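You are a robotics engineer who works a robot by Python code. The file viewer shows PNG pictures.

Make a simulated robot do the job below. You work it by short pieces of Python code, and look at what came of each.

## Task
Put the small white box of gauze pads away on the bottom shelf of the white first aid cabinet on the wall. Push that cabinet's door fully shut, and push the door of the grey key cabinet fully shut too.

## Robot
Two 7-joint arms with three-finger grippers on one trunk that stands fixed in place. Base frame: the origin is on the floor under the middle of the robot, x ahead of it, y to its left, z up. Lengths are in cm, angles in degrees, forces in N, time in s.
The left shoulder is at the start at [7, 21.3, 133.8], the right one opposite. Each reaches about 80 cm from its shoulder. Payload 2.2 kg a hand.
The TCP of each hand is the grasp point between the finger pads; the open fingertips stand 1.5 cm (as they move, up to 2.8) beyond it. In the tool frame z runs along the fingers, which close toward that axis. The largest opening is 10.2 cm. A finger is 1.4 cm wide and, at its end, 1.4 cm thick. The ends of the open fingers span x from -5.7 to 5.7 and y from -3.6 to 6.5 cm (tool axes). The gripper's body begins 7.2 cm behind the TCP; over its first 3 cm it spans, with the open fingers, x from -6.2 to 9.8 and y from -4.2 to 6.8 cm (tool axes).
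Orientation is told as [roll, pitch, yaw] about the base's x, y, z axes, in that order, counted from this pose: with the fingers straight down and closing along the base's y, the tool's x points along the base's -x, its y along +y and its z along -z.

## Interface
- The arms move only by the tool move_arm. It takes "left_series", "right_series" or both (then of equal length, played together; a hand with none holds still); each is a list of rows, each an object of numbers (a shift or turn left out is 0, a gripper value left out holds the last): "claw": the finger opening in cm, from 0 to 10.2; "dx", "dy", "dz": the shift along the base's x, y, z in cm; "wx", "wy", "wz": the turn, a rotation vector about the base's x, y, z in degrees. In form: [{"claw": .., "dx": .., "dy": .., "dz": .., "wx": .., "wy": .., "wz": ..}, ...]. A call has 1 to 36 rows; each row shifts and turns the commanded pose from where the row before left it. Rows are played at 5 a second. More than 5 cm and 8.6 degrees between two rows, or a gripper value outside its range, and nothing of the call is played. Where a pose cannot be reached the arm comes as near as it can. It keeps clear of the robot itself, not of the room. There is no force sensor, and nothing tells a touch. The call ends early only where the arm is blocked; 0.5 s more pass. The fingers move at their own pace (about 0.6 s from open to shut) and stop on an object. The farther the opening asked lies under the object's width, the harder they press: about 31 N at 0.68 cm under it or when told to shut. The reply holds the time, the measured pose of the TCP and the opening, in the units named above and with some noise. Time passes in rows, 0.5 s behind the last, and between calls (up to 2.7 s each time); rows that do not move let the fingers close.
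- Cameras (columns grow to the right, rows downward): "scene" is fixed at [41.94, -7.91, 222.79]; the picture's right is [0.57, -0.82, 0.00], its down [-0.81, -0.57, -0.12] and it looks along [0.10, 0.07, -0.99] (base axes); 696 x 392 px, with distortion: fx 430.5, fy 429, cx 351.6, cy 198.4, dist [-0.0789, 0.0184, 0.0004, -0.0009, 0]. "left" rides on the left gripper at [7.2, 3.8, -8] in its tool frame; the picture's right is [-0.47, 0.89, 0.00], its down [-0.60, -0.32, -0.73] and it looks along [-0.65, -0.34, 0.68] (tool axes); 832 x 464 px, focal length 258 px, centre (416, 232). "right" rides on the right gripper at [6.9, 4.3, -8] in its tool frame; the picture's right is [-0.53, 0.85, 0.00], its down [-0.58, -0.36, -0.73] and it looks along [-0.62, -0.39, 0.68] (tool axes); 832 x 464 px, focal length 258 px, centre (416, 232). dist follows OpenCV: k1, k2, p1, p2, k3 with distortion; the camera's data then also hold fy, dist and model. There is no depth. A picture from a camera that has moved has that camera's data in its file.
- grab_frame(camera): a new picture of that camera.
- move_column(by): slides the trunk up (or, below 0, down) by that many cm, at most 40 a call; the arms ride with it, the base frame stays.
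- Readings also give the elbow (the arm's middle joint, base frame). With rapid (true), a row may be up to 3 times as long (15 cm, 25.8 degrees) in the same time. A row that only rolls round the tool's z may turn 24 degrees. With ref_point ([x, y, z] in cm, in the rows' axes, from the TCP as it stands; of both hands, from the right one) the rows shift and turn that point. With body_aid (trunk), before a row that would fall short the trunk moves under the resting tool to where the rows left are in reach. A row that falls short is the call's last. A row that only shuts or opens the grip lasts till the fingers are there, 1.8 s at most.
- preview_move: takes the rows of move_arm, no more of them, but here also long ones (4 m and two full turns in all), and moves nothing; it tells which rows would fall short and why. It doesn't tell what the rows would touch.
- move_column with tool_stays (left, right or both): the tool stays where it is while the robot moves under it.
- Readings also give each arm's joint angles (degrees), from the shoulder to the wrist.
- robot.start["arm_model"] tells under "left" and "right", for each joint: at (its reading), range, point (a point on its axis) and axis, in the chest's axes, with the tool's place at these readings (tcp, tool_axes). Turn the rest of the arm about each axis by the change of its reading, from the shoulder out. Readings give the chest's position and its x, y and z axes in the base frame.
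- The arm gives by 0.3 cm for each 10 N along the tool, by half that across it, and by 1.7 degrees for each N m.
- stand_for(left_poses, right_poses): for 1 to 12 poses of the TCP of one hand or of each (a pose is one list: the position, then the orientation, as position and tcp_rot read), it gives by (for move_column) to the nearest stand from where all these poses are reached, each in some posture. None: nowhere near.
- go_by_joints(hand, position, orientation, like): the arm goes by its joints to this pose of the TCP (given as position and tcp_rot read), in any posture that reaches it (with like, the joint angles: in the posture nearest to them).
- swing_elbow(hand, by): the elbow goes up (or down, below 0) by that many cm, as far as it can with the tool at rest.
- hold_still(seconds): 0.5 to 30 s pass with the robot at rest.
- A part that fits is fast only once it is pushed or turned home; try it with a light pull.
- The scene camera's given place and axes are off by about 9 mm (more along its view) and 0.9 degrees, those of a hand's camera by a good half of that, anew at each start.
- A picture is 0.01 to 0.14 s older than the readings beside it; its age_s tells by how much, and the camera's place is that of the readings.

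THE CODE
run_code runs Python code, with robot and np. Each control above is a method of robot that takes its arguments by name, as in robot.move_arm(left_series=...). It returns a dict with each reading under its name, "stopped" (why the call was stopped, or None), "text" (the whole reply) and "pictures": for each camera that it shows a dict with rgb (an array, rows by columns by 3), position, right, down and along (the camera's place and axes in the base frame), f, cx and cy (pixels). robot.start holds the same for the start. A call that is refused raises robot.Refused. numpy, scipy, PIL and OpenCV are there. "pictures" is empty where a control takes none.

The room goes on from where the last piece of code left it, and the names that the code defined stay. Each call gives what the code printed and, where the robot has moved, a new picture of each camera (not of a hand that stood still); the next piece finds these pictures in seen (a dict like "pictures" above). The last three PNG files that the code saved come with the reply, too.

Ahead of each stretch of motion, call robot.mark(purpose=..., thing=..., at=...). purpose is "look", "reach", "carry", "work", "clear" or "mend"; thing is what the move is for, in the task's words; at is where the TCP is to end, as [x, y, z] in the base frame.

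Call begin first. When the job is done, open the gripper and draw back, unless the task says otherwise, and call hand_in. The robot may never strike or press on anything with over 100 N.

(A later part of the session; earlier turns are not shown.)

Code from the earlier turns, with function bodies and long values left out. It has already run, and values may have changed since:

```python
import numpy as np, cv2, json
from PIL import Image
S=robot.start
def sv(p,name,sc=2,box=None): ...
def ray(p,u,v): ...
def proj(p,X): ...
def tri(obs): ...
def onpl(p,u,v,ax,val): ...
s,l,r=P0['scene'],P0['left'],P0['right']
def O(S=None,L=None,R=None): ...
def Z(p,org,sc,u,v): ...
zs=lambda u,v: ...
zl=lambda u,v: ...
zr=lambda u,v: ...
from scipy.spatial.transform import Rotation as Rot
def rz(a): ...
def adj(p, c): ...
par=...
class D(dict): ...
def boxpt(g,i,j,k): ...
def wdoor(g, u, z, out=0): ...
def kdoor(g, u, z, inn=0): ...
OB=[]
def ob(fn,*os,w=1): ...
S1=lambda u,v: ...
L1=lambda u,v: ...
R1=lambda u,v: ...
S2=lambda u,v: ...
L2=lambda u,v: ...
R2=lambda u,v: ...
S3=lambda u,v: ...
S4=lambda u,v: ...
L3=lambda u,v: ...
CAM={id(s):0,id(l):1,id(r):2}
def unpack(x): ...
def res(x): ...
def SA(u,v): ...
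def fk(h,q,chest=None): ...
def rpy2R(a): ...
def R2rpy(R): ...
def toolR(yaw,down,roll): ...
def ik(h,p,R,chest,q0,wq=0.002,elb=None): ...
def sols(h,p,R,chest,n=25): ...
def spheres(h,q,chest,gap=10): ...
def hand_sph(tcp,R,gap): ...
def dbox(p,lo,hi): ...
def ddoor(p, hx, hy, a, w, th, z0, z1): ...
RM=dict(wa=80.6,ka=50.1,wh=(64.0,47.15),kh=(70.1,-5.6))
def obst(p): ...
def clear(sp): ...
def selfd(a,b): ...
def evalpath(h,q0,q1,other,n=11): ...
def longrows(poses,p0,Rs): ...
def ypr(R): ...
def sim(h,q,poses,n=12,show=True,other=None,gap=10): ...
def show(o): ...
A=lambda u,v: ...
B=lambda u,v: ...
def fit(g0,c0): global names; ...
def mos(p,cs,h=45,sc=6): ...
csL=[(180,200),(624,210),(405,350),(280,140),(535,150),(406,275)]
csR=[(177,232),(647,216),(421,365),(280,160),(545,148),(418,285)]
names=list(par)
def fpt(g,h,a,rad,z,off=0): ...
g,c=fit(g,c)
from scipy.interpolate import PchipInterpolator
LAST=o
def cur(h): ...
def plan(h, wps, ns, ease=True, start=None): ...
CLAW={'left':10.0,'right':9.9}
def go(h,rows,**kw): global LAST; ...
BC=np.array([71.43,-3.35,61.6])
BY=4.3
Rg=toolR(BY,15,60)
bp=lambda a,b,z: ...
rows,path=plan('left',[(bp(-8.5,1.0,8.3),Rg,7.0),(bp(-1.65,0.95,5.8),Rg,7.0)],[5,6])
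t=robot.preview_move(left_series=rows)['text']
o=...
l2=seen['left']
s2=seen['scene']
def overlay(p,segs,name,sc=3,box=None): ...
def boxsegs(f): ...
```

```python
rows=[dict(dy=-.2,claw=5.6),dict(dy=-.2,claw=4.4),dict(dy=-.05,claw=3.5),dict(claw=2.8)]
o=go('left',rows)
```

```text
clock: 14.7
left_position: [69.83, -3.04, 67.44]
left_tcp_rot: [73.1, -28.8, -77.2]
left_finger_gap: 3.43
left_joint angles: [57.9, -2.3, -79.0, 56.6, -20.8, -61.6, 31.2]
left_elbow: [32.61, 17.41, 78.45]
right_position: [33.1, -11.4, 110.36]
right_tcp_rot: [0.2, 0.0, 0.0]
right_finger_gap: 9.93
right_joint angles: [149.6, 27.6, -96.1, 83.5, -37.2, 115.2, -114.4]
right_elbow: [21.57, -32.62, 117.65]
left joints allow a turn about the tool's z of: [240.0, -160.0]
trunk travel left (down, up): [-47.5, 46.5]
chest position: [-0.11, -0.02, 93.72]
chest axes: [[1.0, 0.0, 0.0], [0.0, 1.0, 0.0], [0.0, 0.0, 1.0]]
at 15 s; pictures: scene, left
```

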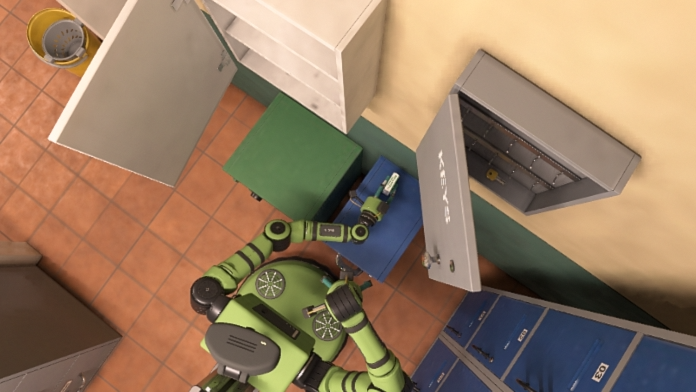

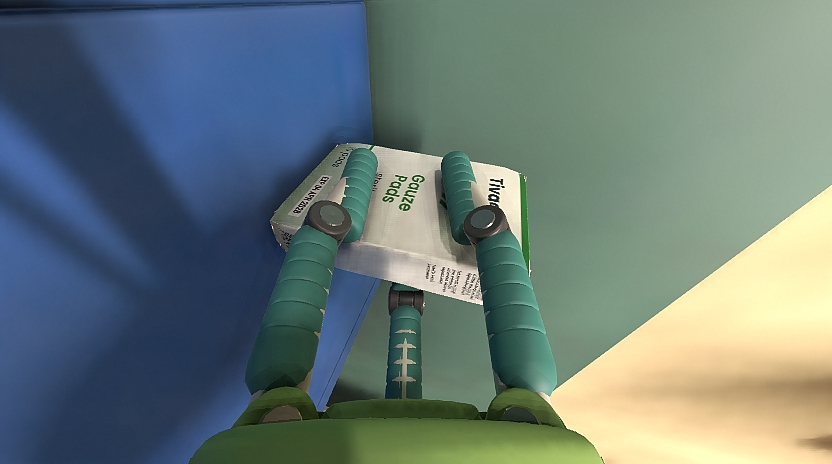

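```python
l3=seen['left'];GP,GR=cur('left')
RM.update(wh=(64.9,47.8),wa=80.4,kh=(70.8,-5.55))
def obst(p):
    return {'wdoor':ddoor(p,*RM['wh'],RM['wa'],35.7,1.7,115.0,160.3),'kdoor':ddoor(p,*RM['kh'],RM['ka'],29.6,1.4,125.4,161),
     'wcab':dbox(p,[67.2,11.8,115.0],[80,47.9,160.3]),'kcab':dbox(p,[72.9,-35.4,125.4],[80,-5.5,161]),
     'blue':dbox(p,[40,-22,0],[79.7,5.3,61.6]),'green':dbox(p,[40.4,13.8,0],[79.5,55.3,55]),'lock':dbox(p,[-50,-120,0],[62,-63,190]),'wall':80-p[0]}
CH=[-.11,-.02,93.72];spR=spheres('right',np.array(LAST['right_joint angles']),CH)
Rp=toolR(0,15,60)
rows,path=plan('left',[([68.5,-2.2,74],Rg,None),([61,12,98],toolR(2,15,60),None),([58.5,21,117],Rp,None),([59.5,22.5,123.4],Rp,None)],[4,8,6,4])
def simpath(h,path,other=None,every=2,thr=9):
    q=np.array(LAST[h+'_joint angles'],float)
    for i,(P,Rq,cl) in enumerate(path):
        q,e=ik(h,P,Rq,CH,q,wq=.003)
        if i%every==0 or i==len(path)-1:
            sp=spheres(h,q,CH,max(cl,0));pp=fk(h,q,CH)[0]
            print(i,P.round(1),q.round(0),pp[3].round(0),round(e,2),selfd(sp,other) if other else '',{k:v for k,v in clear(sp).items() if v[0]<thr})
    return q
simpath('left',path,spR)
print(robot.preview_move(left_series=rows+[dict(dx=11.2),dict(dz=-1.6)])['text'])
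```

```text
rows 22 max step 4.14 0.44
0 [69.8 -3.  67.4] [ 58.  -2. -79.  56. -21. -61.  31.] [33. 17. 78.] 0.0 30.0 {'blue': (2.5, 'knuckle'), 'wall': (7.1, 'tip')}
2 [69.4 -2.8 69.7] [ 59.   0. -78.  63. -18. -65.  28.] [33. 19. 79.] 0.0 29.7 {'blue': (4.8, 'knuckle'), 'wall': (7.5, 'tip')}
4 [68.5 -2.2 74. ] [ 62.   4. -76.  73. -14. -71.  22.] [34. 20. 80.] 0.0 26.8 {'wall': (8.4, 'tip')}
6 [67.  -0.2 78.9] [ 64.   9. -73.  85.  -9. -77.  17.] [34. 23. 81.] 0.0 22.6 {}
8 [64.9  3.6 85. ] [ 68.  17. -69.  99.  -2. -84.  11.] [35. 28. 83.] 0.0 17.4 {}
10 [62.6  8.1 91.5] [ 72.  25. -62. 110.   8. -89.   5.] [34. 32. 86.] 0.0 13.9 {}
12 [61. 12. 98.] [ 78.  31. -55. 114.  18. -92.  -1.] [34. 35. 90.] 0.0 13.3 {}
14 [ 59.8  15.5 104.7] [ 85.  34. -49. 113.  29. -93.  -7.] [33. 36. 93.] 0.0 14.3 {}
16 [ 58.9  18.9 111.6] [ 92.  35. -43. 107.  37. -94. -15.] [32. 37. 97.] 0.0 17.5 {'wcab': (5.5, 'tip')}
18 [ 58.5  21.  117. ] [100.  35. -41.  98.  42. -95. -22.] [ 32.  37. 100.] 0.0 20.8 {'wdoor': (6.3, 'fore'), 'wcab': (5.5, 'tip')}
20 [ 59.   22.  121.2] [106.  32. -41.  88.  43. -94. -27.] [ 32.  36. 103.] 0.0 23.0 {'wdoor': (5.0, 'fore'), 'wcab': (5.0, 'tip')}
22 [ 59.5  22.5 123.4] [109.  30. -41.  82.  43. -93. -30.] [ 32.  35. 105.] 0.0 23.5 {'wdoor': (4.5, 'fore'), 'wcab': (4.5, 'tip')}
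every row is in reach
at 15 s; pictures: scene
```

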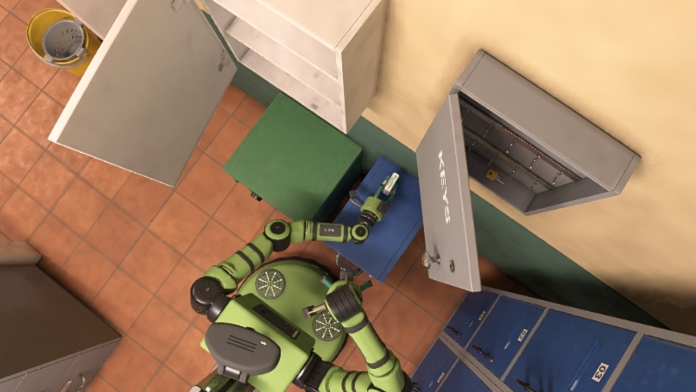

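```python
robot.mark(purpose='carry',thing='small white box of gauze pads',at=[70.6,22,121.9])
rows,path=plan('left',[([68.5,-2.2,74],Rg,None),([62,10,96],Rg,None),([59.5,17,109],Rg,None)],[4,7,5])
o=go('left',rows)
```

```text
rows 16 max step 4.28 0.1
clock: 18.3
left_position: [59.32, 17.02, 108.77]
left_tcp_rot: [72.4, -29.0, -76.9]
left_finger_gap: 3.43
left_joint angles: [89.7, 31.7, -45.9, 108.9, 29.9, -98.4, -10.4]
left_elbow: [33.97, 35.54, 95.62]
right_position: [33.1, -11.4, 110.36]
right_tcp_rot: [0.2, 0.0, 0.0]
right_finger_gap: 9.93
right_joint angles: [149.6, 27.5, -96.1, 83.2, -37.2, 115.4, -114.4]
right_elbow: [21.27, -32.62, 117.81]
left joints allow a turn about the tool's z of: [190.0, -220.0]
trunk travel left (down, up): [-47.5, 46.5]
chest position: [-0.11, -0.02, 93.62]
chest axes: [[1.0, 0.0, 0.0], [0.0, 1.0, 0.0], [0.0, 0.0, 1.0]]
at 18 s; pictures: scene, left
```

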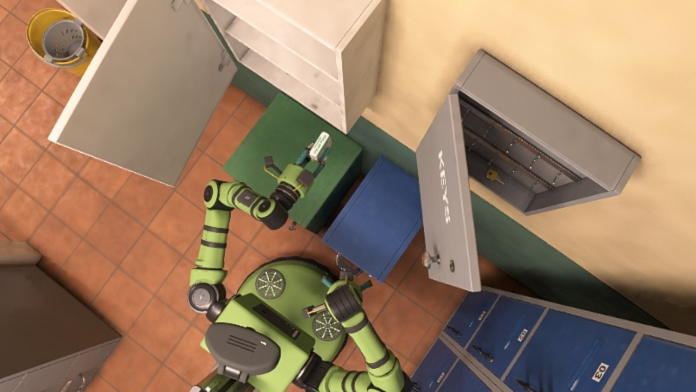

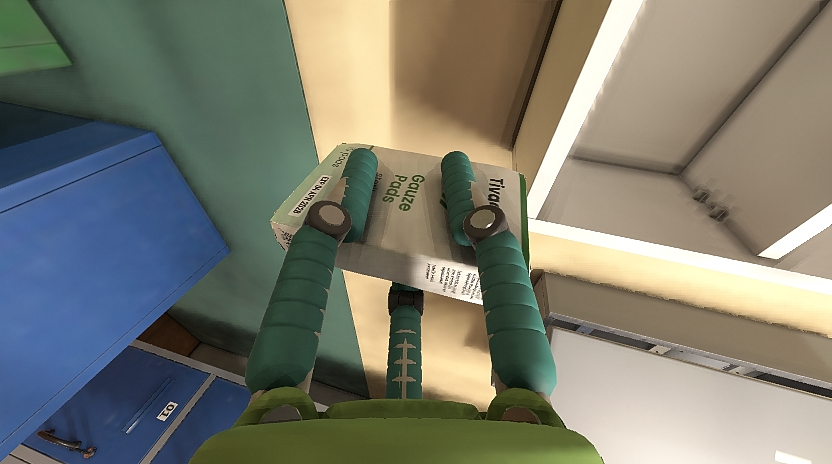

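```python
l4=seen['left'];s4=seen['scene']
rows,path=plan('left',[([59.3,20,118.5],Rg,None),([60.0,21.3,123.3],Rg,None)],[4,3])
simpath('left',path,spR,every=7)
o=go('left',rows)
l5=robot.grab_frame(camera='left')['pictures']['left']
sv(l5,'l.png',2)
```

```text
rows 7 max step 3.37 0.13
0 [ 59.3  17.  108.8] [ 89.  32. -46. 109.  30. -98. -10.] [34. 35. 95.] 0.0 14.3 {'wcab': (6.7, 'tip')}
7 [ 60.   21.3 123.3] [110.  26. -42.  81.  37. -96. -27.] [ 33.  33. 105.] 0.0 20.9 {'wdoor': (6.2, 'fore'), 'wcab': (4.1, 'tip')}
clock: 20.1
left_position: [60.13, 21.35, 123.59]
left_tcp_rot: [73.0, -28.6, -77.2]
left_finger_gap: 3.43
left_joint angles: [109.8, 25.6, -41.7, 80.3, 36.4, -95.8, -28.0]
left_elbow: [32.67, 32.46, 105.23]
right_position: [33.1, -11.39, 110.36]
right_tcp_rot: [0.1, 0.0, 0.1]
right_finger_gap: 9.93
right_joint angles: [149.6, 27.4, -96.1, 83.2, -37.2, 115.4, -114.4]
right_elbow: [21.27, -32.62, 117.81]
left joints allow a turn about the tool's z of: [160.0, -250.0]
trunk travel left (down, up): [-47.5, 46.5]
chest position: [-0.11, -0.01, 93.62]
chest axes: [[1.0, 0.0, 0.0], [0.0, 1.0, -0.0001], [0.0, 0.0001, 1.0]]
at 20 s; pictures: scene, left, l.png
```

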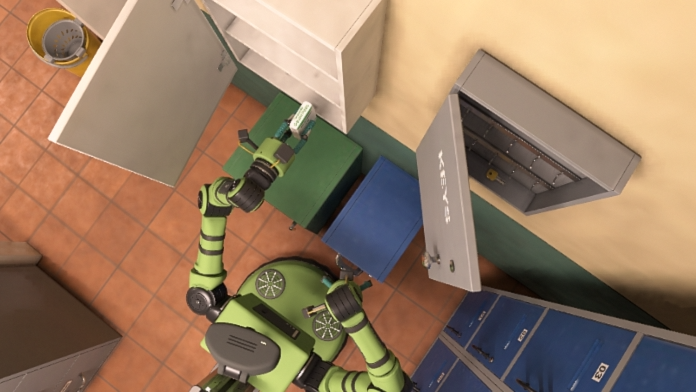

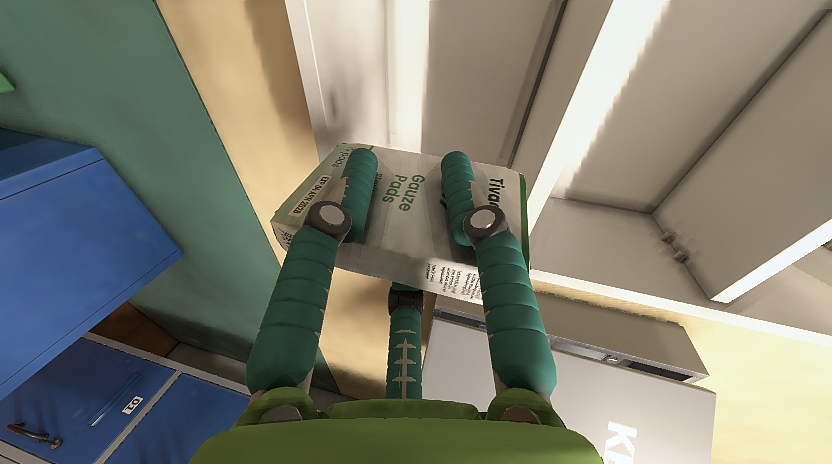

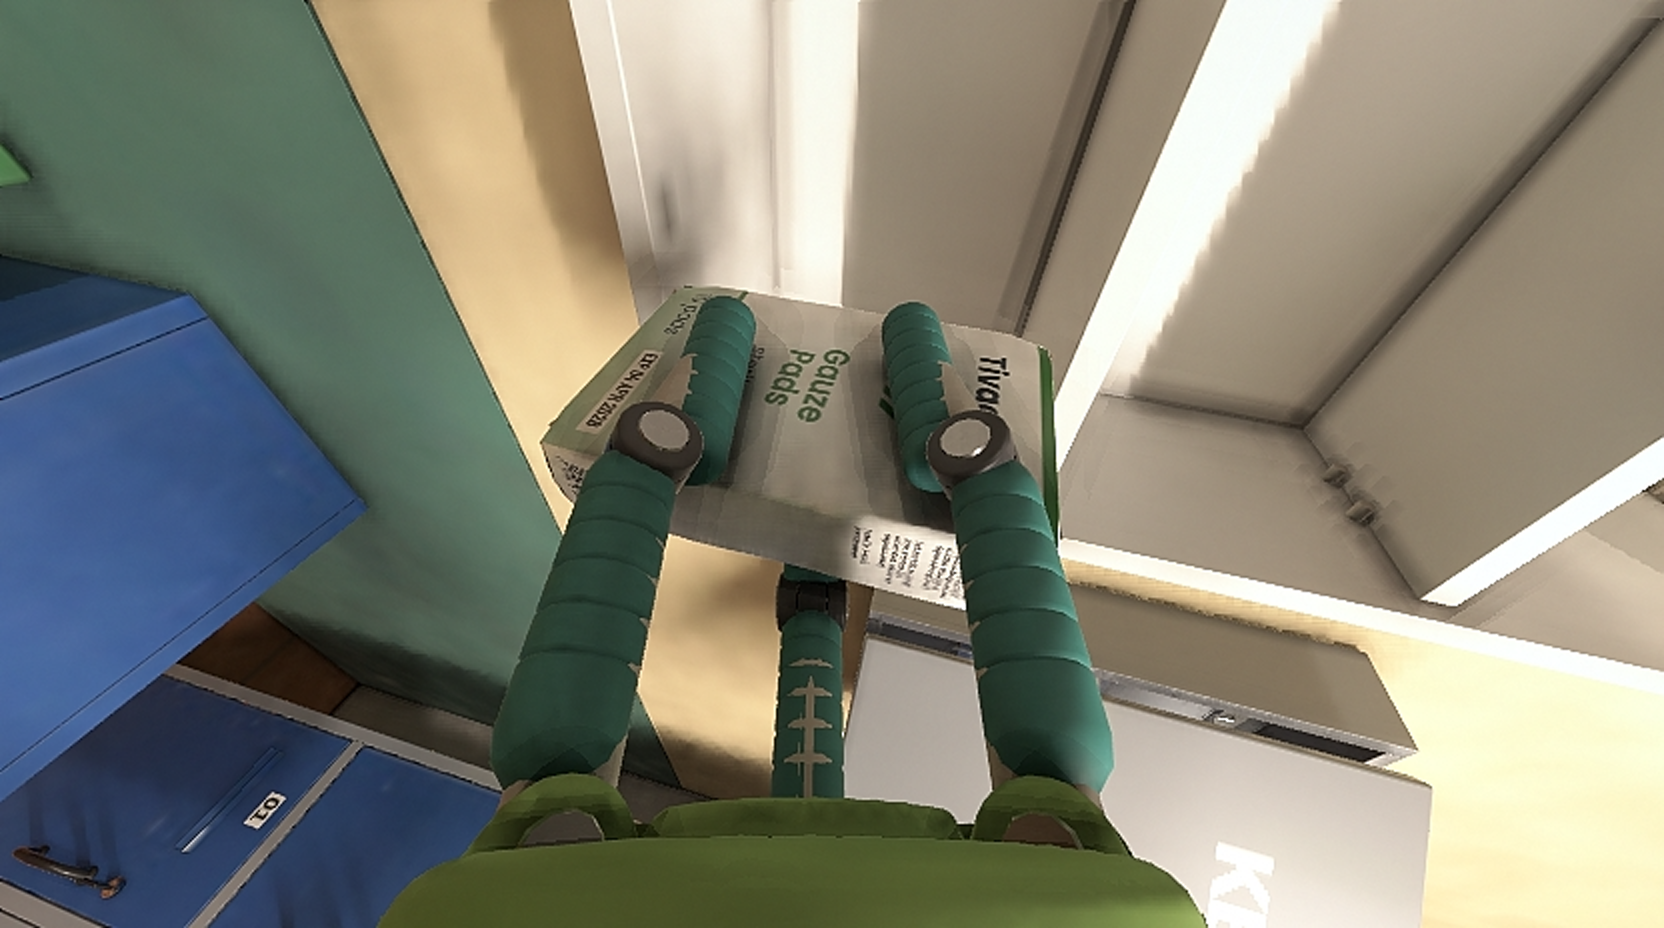

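```python
def cabsegs(g):
    R=rz(g.psi);sg=[]
    for x,z in ((g.wx,g.wb),(g.wx,g.s0),(g.wback,g.s0),(g.sx,g.s1),(g.sx,g.s1-g.ts),(g.wback,g.s1-g.ts),(g.sx,g.s2),(g.sx,g.s2-g.ts),(g.wall,g.wb)):
        sg.append((R@[x,g.wr+g.t,z],R@[x,g.wl-g.t,z]))
    for x,y in ((g.wx,g.wr),(g.wx,g.wr+g.t),(g.wback,g.wr+g.t)): sg.append((R@[x,y,g.wb],R@[x,y,g.wt]))
    return sg
overlay(adj(l5,c[1]),cabsegs(g),'l.png',3,(260,0,832,400))
overlay(adj(l4,c[1]),cabsegs(g),'l4.png',3,(260,0,832,400))
```

```text
at 20 s; pictures: l.png, l4.png
```

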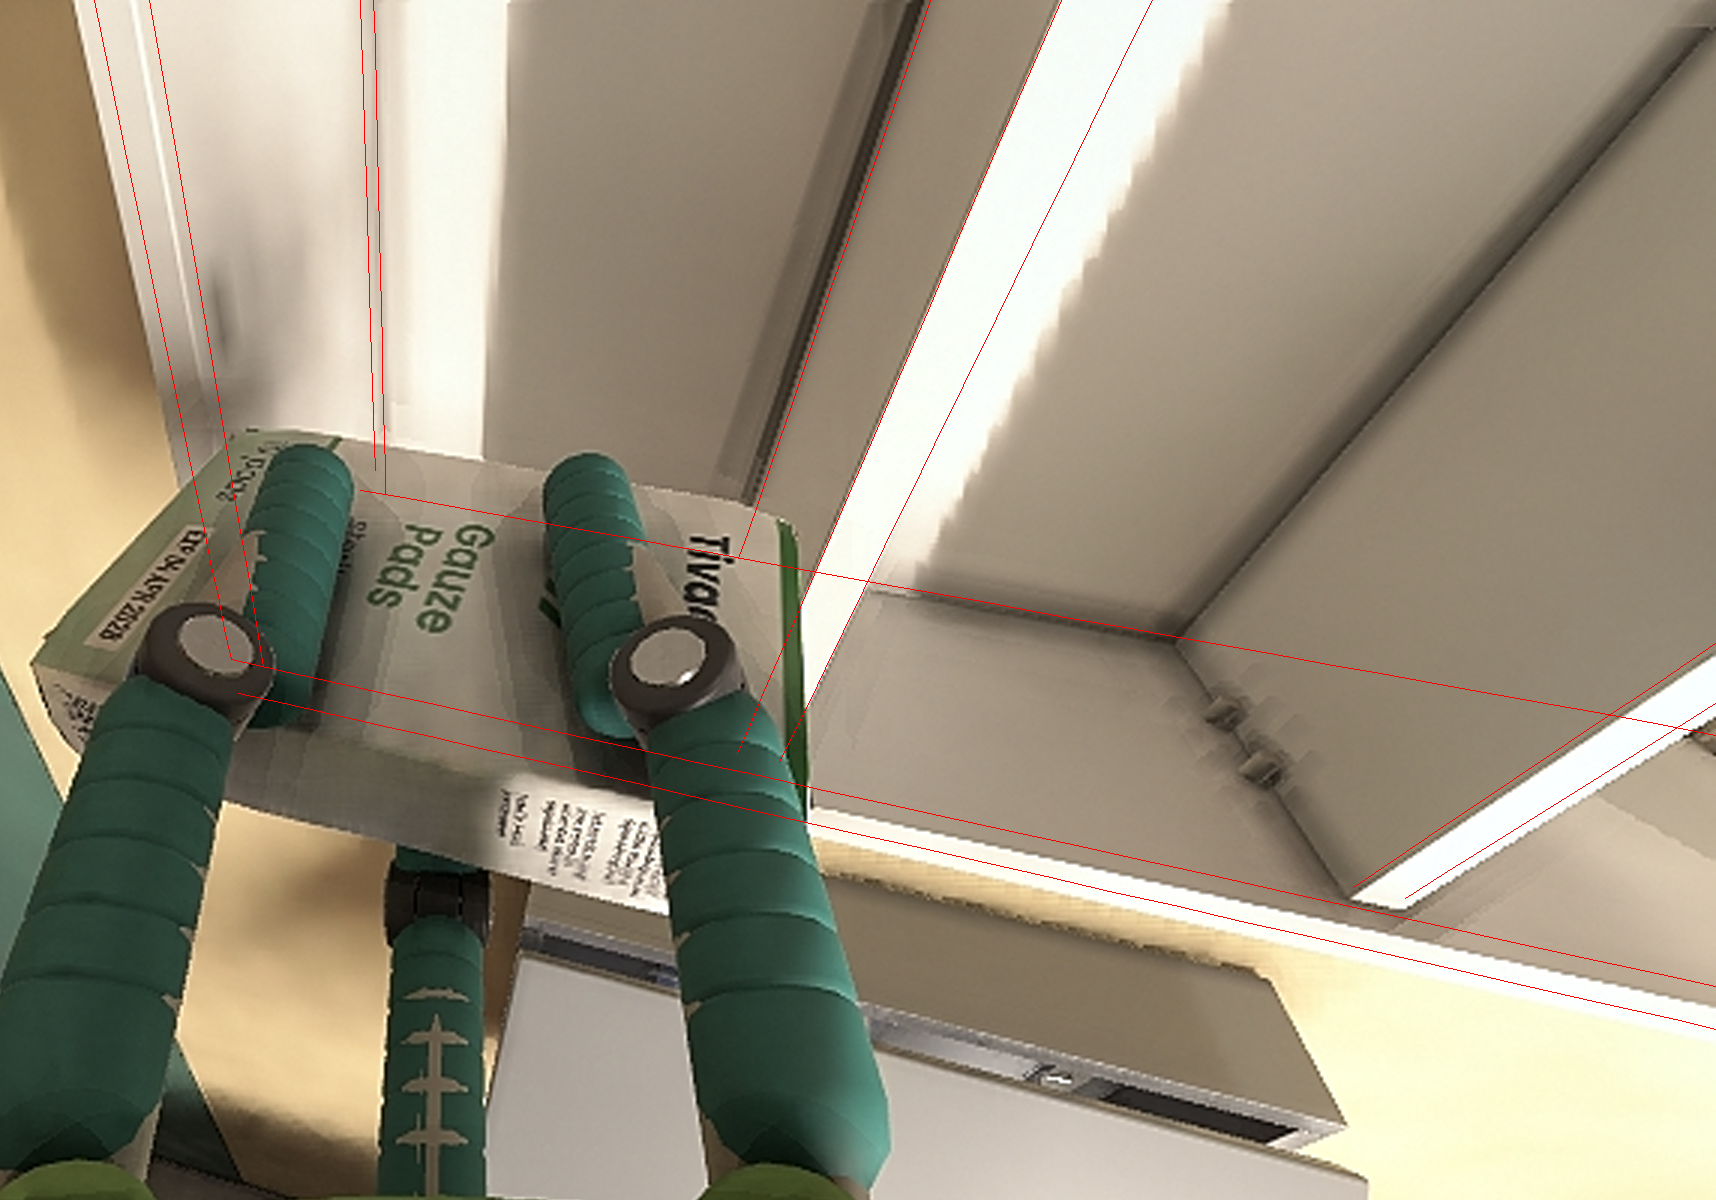

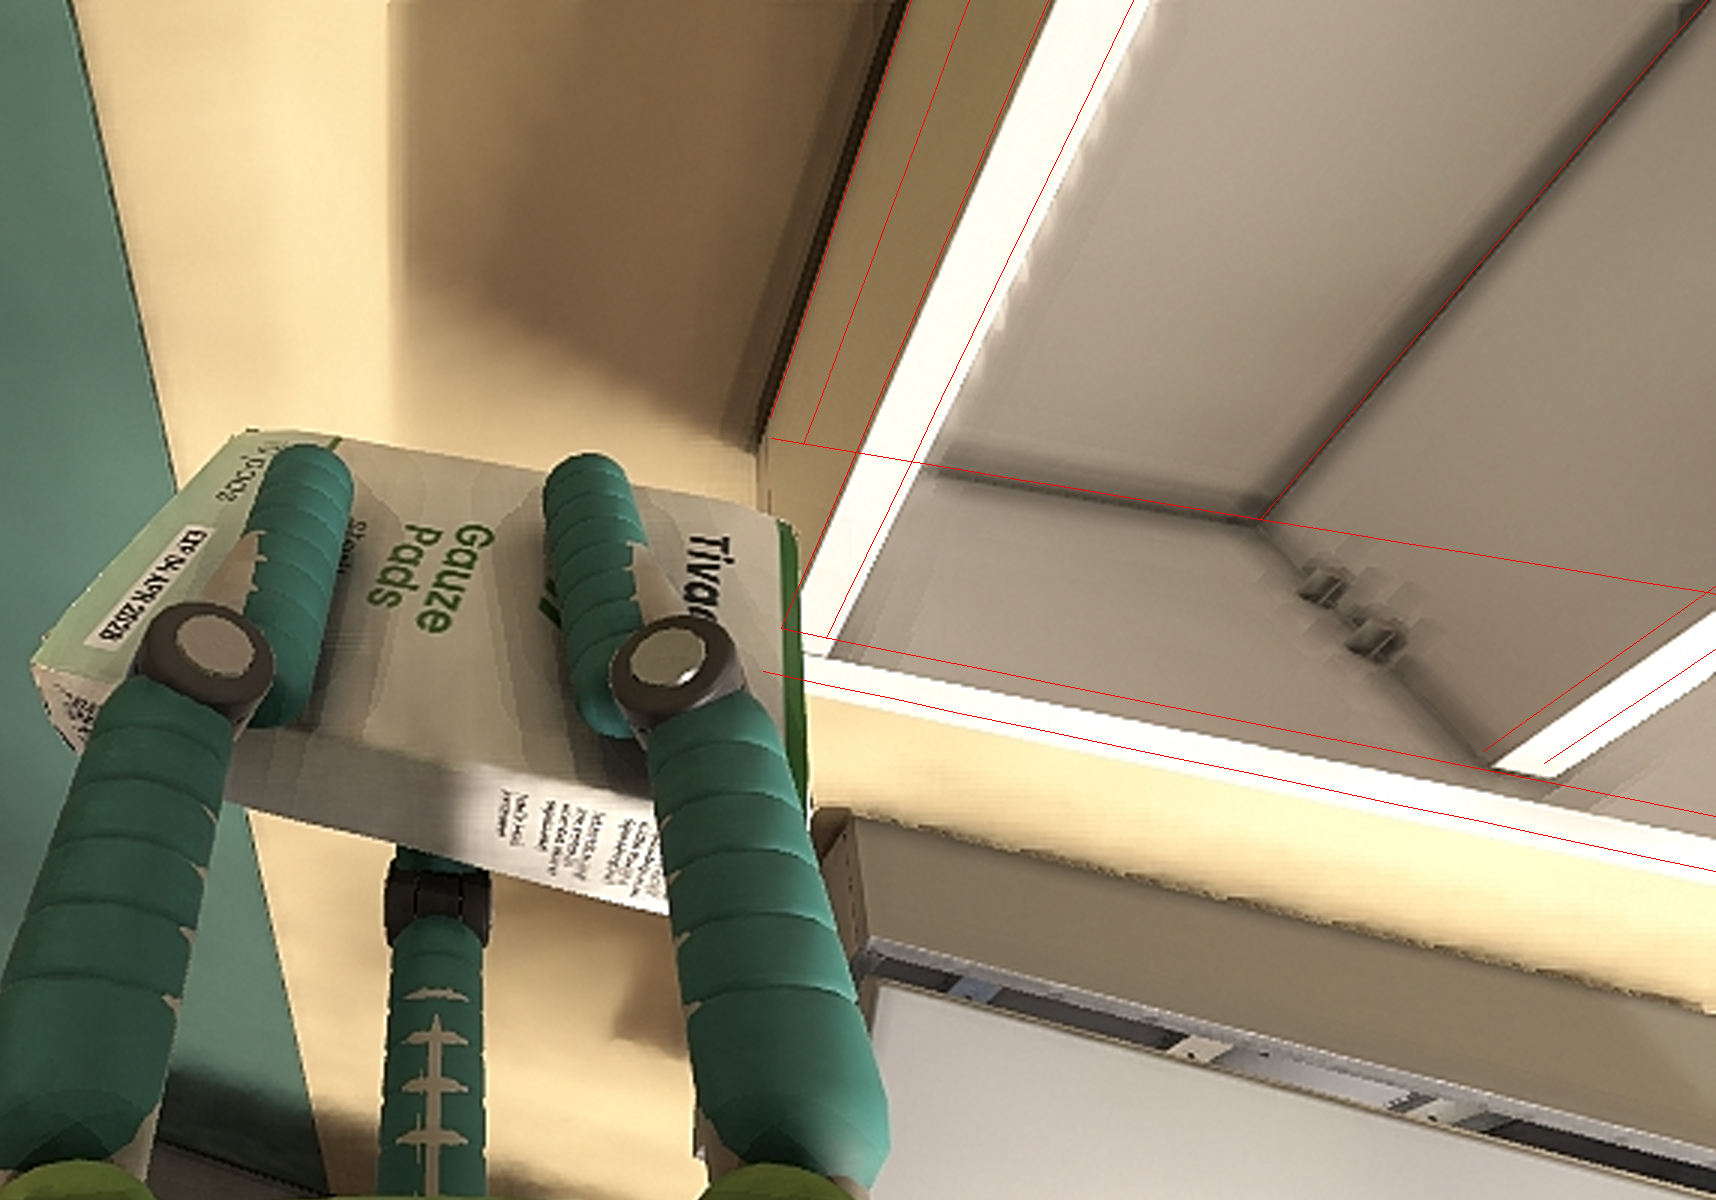

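```python
CAM[id(l4)]=1;CAM[id(l5)]=1
cnt=[0]
def obl(fn,t0,*os,w=1):
    global names
    for o_ in os:
        k='u%d'%cnt[0];cnt[0]+=1;par[k]=t0;ob(lambda g,k=k:fn(g,g[k]),o_,w=w)
    names=list(par)
E=lambda u,v:Z(l5,(260,0),3,u,v);F=lambda u,v:Z(l4,(260,0),3,u,v);E2=lambda u,v:Z(l5,(0,0),2,u,v)
obl(lambda g,t:[g.wx,t,g.wb],22,E(75,0),E(178,485),F(1055,0),F(803,595))
obl(lambda g,t:[g.wx,t,g.s0],22,E(135,20),E(198,380),F(920,468),w=.6)
obl(lambda g,t:[g.wback,t,g.s1-g.ts],22,E(918,0),E(748,495),F(1712,0),w=.6)
obl(lambda g,t:[g.sx,t,g.s1-g.ts],22,E(1062,0),E(805,600),F(1716,610))
obl(lambda g,t:[g.sx,t,g.s1],18,E(868,585),E(812,705),F(1716,672))
obl(lambda g,t:[g.wx,g.wr+g.t,t],135,E(812,808),E(1716,1003),F(1716,838))
obl(lambda g,t:[g.wx,g.wr,t],130,E(820,840),E(1600,1010),F(815,697),F(1716,885),w=.6)
ob(lambda g:[g.wx,g.wr+g.t,g.s0],F(830,655))
ob(lambda g:[g.sx,g.wr+g.t,g.s2-g.ts],E(1350,902));ob(lambda g:[g.sx,g.wr+g.t,g.s2],E(1405,908));ob(lambda g:[g.wback,g.wr+g.t,g.s2-g.ts],E(1178,640))
ob(lambda g:[g.sx,g.wr+g.t,g.s1-g.ts],F(1492,768));ob(lambda g:[g.sx,g.wr+g.t,g.s1],F(1555,777));ob(lambda g:[g.wback,g.wr+g.t,g.s1-g.ts],F(1258,525))
ob(lambda g:[g.kx,g.kl,g.kt],E2(1418,750));ob(lambda g:[g.wall,g.kl,g.kt],E2(1365,650));ob(lambda g:kdoor(g,0,g.kt),E2(1432,787));ob(lambda g:kdoor(g,0,g.kb),E2(866,640))
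ob(lambda g:[g.bf,g.bl,g.bz],E2(190,295),(l4,155,132));ob(lambda g:[g.bf,g.br,g.bz],E2(365,508),(l4,230,251))
g,c=fit(g,c)
```

```text
psi 0.08(0.12), wall 79.91(0.18), wx 66.85(0.16), wr 11.84(0.21), wl 47.74(0.26), wb 114.87(0.16), wt 160.28(0.29), t 1.28(0.08), ts 1.17(0.03), s1 130.81(0.14), s2 145.69(0.15), s0 115.91(0.14), wback 78.21(0.17), wda 80.29(0.45), wdw 35.80(0.25), whx 65.08(0.25), why 46.21(0.32), wdt 1.47(0.25), kx 72.89(0.17), kl -5.22(0.21), kr -35.21(0.22), kb 125.01(0.16), kt 160.47(0.15), kda 50.11(0.18), kw 29.64(0.10), khx 70.75(0.17), khy -5.47(0.20), kdt 1.32(0.09), bz 61.81(0.23), bn 40.01(0.21), bf 79.70(0.21), bl 5.38(0.24), br -21.81(0.25), gz 54.75(0.54), gn 40.30(0.38), gf 79.27(0.32), gl 55.35(0.38), gr 13.97(0.28), cx 71.25(0.20), cy -3.25(0.22), ca 4.20(0.53), cl 6.68(0.11), cw 2.09(0.05), ch 10.39(0.12), ly -50.00(50.00), lx 70.00(50.00), sx 67.75(0.15), kr_ 6.34(0.15), kz_ -3.32(0.14), ko_ 0.91(0.10), tr_ 5.63(0.14), tz_ 1.48(0.20), u0 27.30(0.31), u1 19.02(0.21), u2 24.36(0.20), u3 15.70(3.18), u4 25.00(6.94), u5 21.69(0.21), u6 17.83(0.20), u7 24.54(14.97), u8 19.74(13.43), u9 25.21(0.22), u10 28.54(0.21), u11 18.56(0.20), u12 17.29(0.20), u13 19.20(0.20), u14 15.64(0.21), u15 16.07(0.22), u16 131.68(0.15), u17 139.14(44.92), u18 132.94(0.18), u19 132.15(0.28), u20 132.19(46.96), u21 126.99(37.18), u22 133.14(1.19)
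[[-0.1  -0.76 -0.07  0.27 -0.24 -0.38]
 [ 0.17  0.01  0.28 -0.59  0.03  0.21]
 [ 0.09 -0.3   0.62  0.08  0.24  0.32]]
16.3308744270878 [(13, array([-1.4, -0.2])), (20, array([3.2, 2.5])), (23, array([3.3, 0.6])), (28, array([-1.6,  0.1])), (49, array([0. , 1.4])), (87, array([ 3.2, -1.3])), (97, array([1.6, 0.4])), (99, array([1. , 1.7])), (100, array([-1.3,  2.6])), (115, array([ 0.5, 10.2])), (117, array([ 3.8, -0.5])), (118, array([  7.1, -13.9])), (119, array([ 5.6, 35.9])), (122, array([-11.8,  39.4])), (123, array([  9.8, -23.4])), (127, array([ 2.2, -0.3])), (130, array([1.9, 1.1])), (131, array([ 0.2, -1.3])), (132, array([-196.8,  -43. ])), (135, array([-156.9,  -34.3])), (136, array([102.2,  21.9])), (137, array([-11.5,  -1.6])), (139, array([ 0.6, -1.4])), (150, array([-0.4,  1.4]))]
at 20 s; pictures: none, as the robot has not moved
```

```python
def initu(g,c):
    for k in [n for n in names if n[0]=='u' and n[1:].isdigit()]:
        for fn,p,u,v,w in OB:
            if fn.__defaults__ and fn.__defaults__[0]==k:
                pa=adj(p,c[CAM[id(p)]]);t0=par[k];best=None
                for t in np.arange(t0-20,t0+20,.1):
                    g[k]=t;e=np.linalg.norm(proj(pa,rz(g.psi)@np.array(fn(g),float))[0]-[u,v])
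                    if best is None or e<best[0]:best=(e,t)
                g[k]=best[1]
initu(g,c);g,c=fit(g,c)
```

```text
psi 0.03(0.12), wall 79.88(0.15), wx 66.90(0.12), wr 11.91(0.18), wl 47.78(0.24), wb 115.00(0.09), wt 160.39(0.25), t 1.29(0.05), ts 1.14(0.03), s1 131.02(0.10), s2 145.99(0.11), s0 116.11(0.09), wback 78.20(0.13), wda 80.25(0.42), wdw 35.67(0.22), whx 65.00(0.22), why 46.17(0.26), wdt 1.59(0.24), kx 72.85(0.14), kl -5.22(0.20), kr -35.17(0.21), kb 125.17(0.13), kt 160.75(0.12), kda 50.10(0.18), kw 29.61(0.09), khx 70.74(0.13), khy -5.47(0.19), kdt 1.32(0.08), bz 61.73(0.19), bn 40.01(0.20), bf 79.71(0.18), bl 5.59(0.23), br -21.76(0.24), gz 55.00(0.50), gn 40.27(0.35), gf 79.22(0.29), gl 55.36(0.36), gr 13.98(0.27), cx 71.33(0.17), cy -3.19(0.21), ca 4.18(0.49), cl 6.70(0.11), cw 2.11(0.04), ch 10.51(0.11), ly -50.00(50.00), lx 70.00(50.00), sx 67.71(0.12), kr_ 6.37(0.13), kz_ -3.54(0.11), ko_ 0.91(0.09), tr_ 5.65(0.12), tz_ 1.26(0.16), u0 27.96(0.19), u1 19.25(0.19), u2 24.50(0.18), u3 14.65(0.19), u4 27.78(0.19), u5 21.93(0.20), u6 17.88(0.19), u7 28.72(0.21), u8 15.91(0.23), u9 25.37(0.20), u10 28.81(0.19), u11 18.74(0.19), u12 17.36(0.18), u13 19.39(0.19), u14 15.80(0.20), u15 16.18(0.18), u16 131.92(0.11), u17 151.71(0.14), u18 133.28(0.12), u19 132.58(0.13), u20 150.63(0.15), u21 116.25(0.11), u22 134.51(0.14)
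[[ 0.01 -0.77 -0.22  0.27 -0.28 -0.34]
 [ 0.27  0.07  0.1  -0.54 -0.    0.28]
 [ 0.09 -0.15  0.46  0.13  0.19  0.34]]
0.614705524998586 [(13, array([-1.4,  0.2])), (20, array([2.8, 2.5])), (23, array([2.8, 0.4])), (87, array([ 2.9, -1. ])), (99, array([1.2, 1.5])), (100, array([-1.3,  2.6])), (122, array([1.5, 0.2])), (123, array([1.8, 0.2])), (131, array([ 0.1, -1.7])), (133, array([ 0.1, -1.3])), (139, array([ 0.5, -1.4]))]
at 20 s; pictures: none, as the robot has not moved
```

```python
rows,path=plan('left',[([62,21.45,123.2],GR,None),([70.6,22.1,123.0],GR,None),([70.8,22.1,122.3],GR,None),([70.8,22.1,121.75],GR,None)],[2,5,2,2])
simpath('left',path,spR,every=11)
o=go('left',rows)
l6=robot.grab_frame(camera='left')['pictures']['left']
overlay(adj(l6,c[1]),cabsegs(g),'l.png',3,(160,60,700,400))
```

```text
rows 11 max step 2.23 0.11
0 [ 60.1  21.4 123.6] [110.  26. -42.  80.  36. -95. -28.] [ 33.  33. 105.] 0.0 20.9 {'wdoor': (6.3, 'fore'), 'wcab': (4.0, 'tip')}
11 [ 70.8  22.1 121.8] [110.  17. -45.  51.  33. -74. -37.] [ 34.  28. 106.] 0.0 23.9 {'wcab': (-6.7, 'tip'), 'wall': (6.1, 'tip')}
clock: 22.7
left_position: [70.76, 22.11, 121.67]
left_tcp_rot: [73.1, -28.7, -77.3]
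left_finger_gap: 3.4
left_joint angles: [110.0, 17.0, -44.1, 52.3, 32.3, -74.9, -36.7]
left_elbow: [33.89, 28.4, 105.71]
right_position: [33.1, -11.4, 110.36]
right_tcp_rot: [0.2, 0.0, 0.0]
right_finger_gap: 9.93
right_joint angles: [149.6, 27.5, -96.1, 83.2, -37.2, 115.4, -114.4]
right_elbow: [21.27, -32.62, 117.81]
left joints allow a turn about the tool's z of: [150.0, -240.0]
trunk travel left (down, up): [-47.5, 46.5]
chest position: [-0.11, -0.02, 93.62]
chest axes: [[1.0, 0.0, 0.0], [0.0, 1.0, 0.0], [0.0, 0.0, 1.0]]
at 23 s; pictures: scene, left, l.png
```

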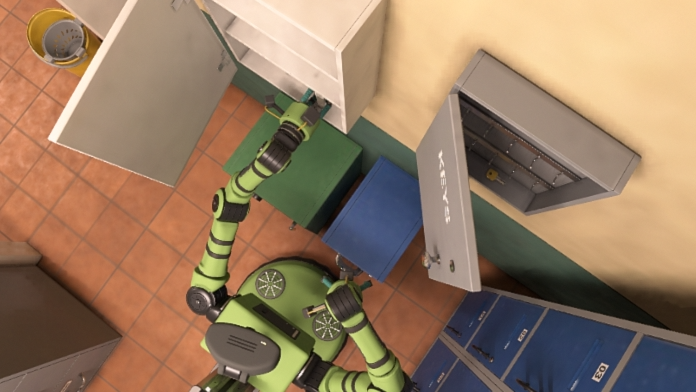

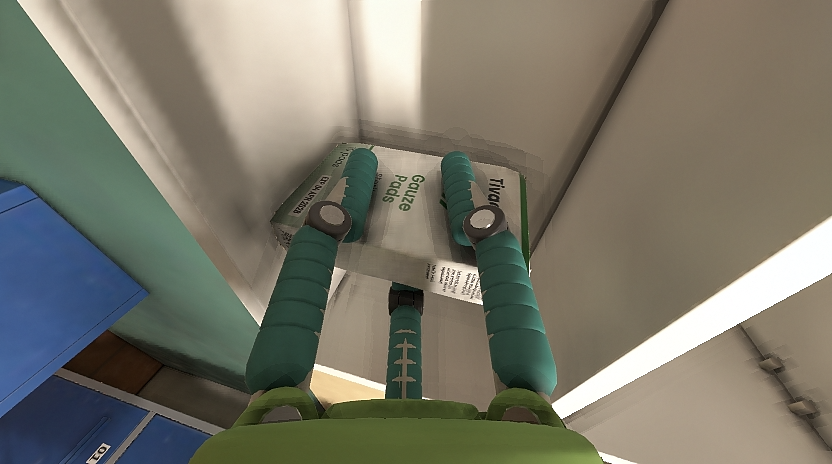

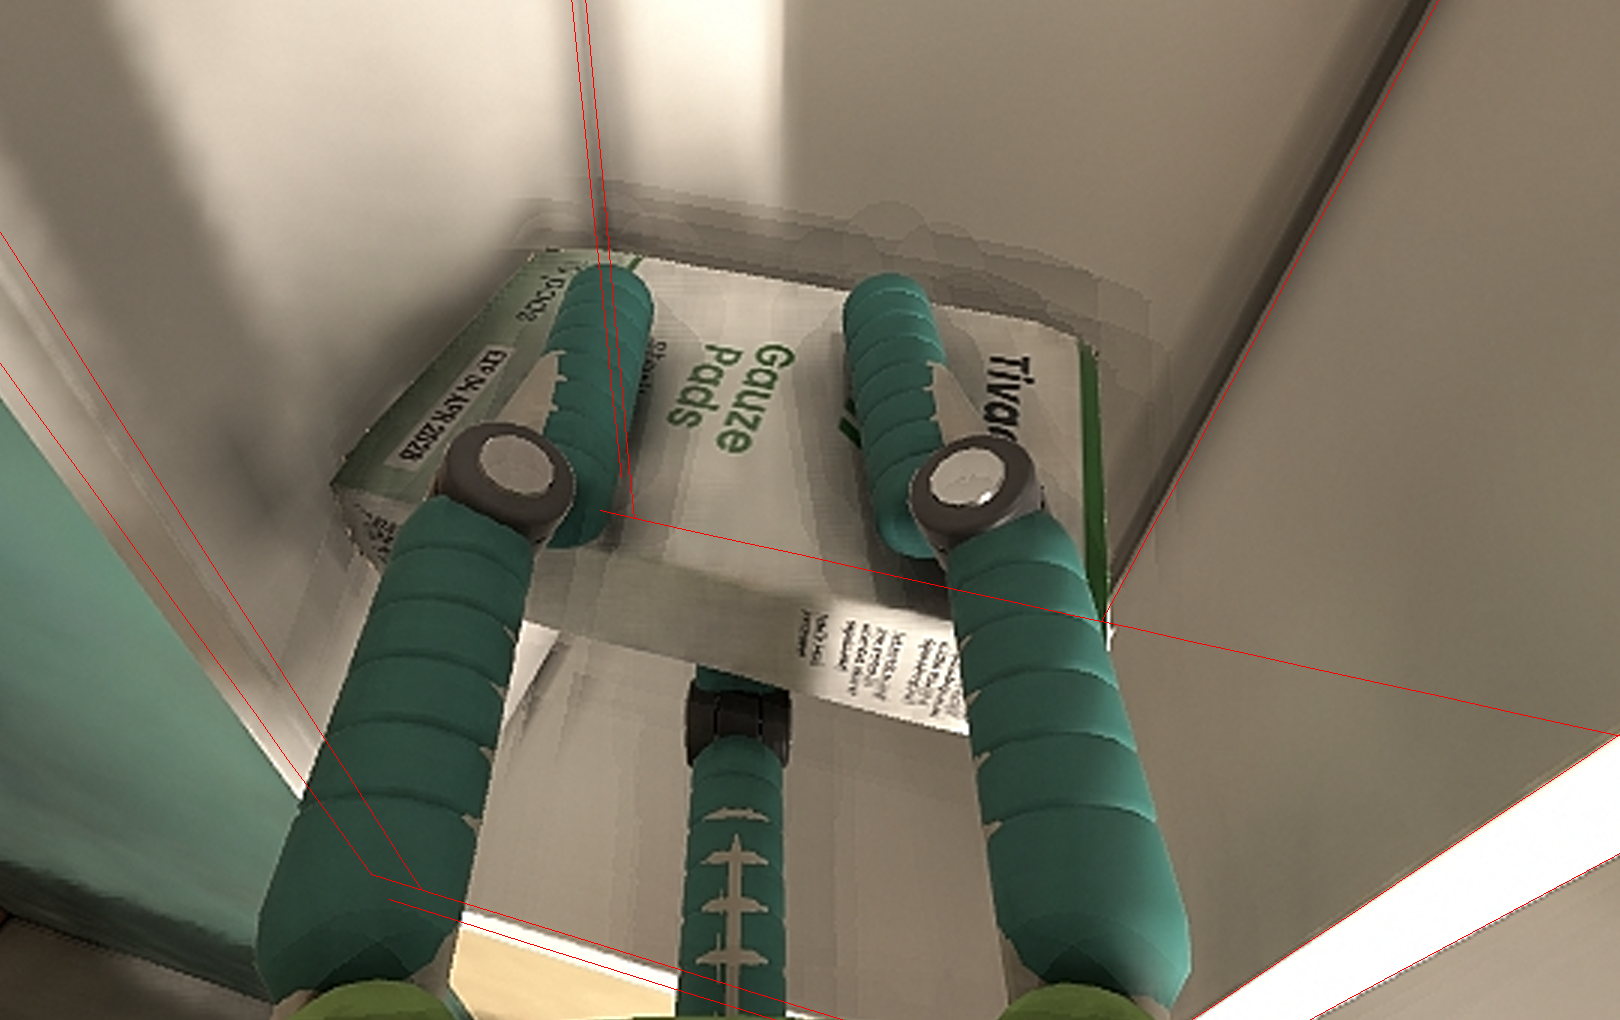

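```python
sv(l6,'l.png',6,(130,100,380,340))
sv(l3,'l3.png',6,(250,110,550,320))
a=cv2.cvtColor(l5['rgb'],cv2.COLOR_RGB2GRAY).astype(np.float32);b=cv2.cvtColor(l6['rgb'],cv2.COLOR_RGB2GRAY).astype(np.float32);a3=cv2.cvtColor(l3['rgb'],cv2.COLOR_RGB2GRAY).astype(np.float32)
def shift(a,b,bx_,m=8):
    x0,y0,x1,y1=bx_;k=4
    T=cv2.resize(a[y0:y1,x0:x1],None,fx=k,fy=k,interpolation=cv2.INTER_CUBIC);I=cv2.resize(b[y0-m:y1+m,x0-m:x1+m],None,fx=k,fy=k,interpolation=cv2.INTER_CUBIC)
    M=cv2.matchTemplate(I,T,cv2.TM_CCOEFF_NORMED);j,i=np.unravel_index(M.argmax(),M.shape);return i/k-m,j/k-m,round(float(M.max()),2)
for bb in ((392,170,430,215),(290,175,325,205),(428,262,475,295)): print(shift(a3,a,bb),shift(a3,b,bb))
```

```text
(np.float64(0.0), np.float64(0.0), 0.92) (np.float64(0.0), np.float64(0.0), 0.94)
(np.float64(0.0), np.float64(0.0), -0.18) (np.float64(0.0), np.float64(0.0), 0.65)
(np.float64(0.0), np.float64(0.0), 0.87) (np.float64(0.25), np.float64(0.0), 0.76)
at 23 s; pictures: l.png, l3.png
```

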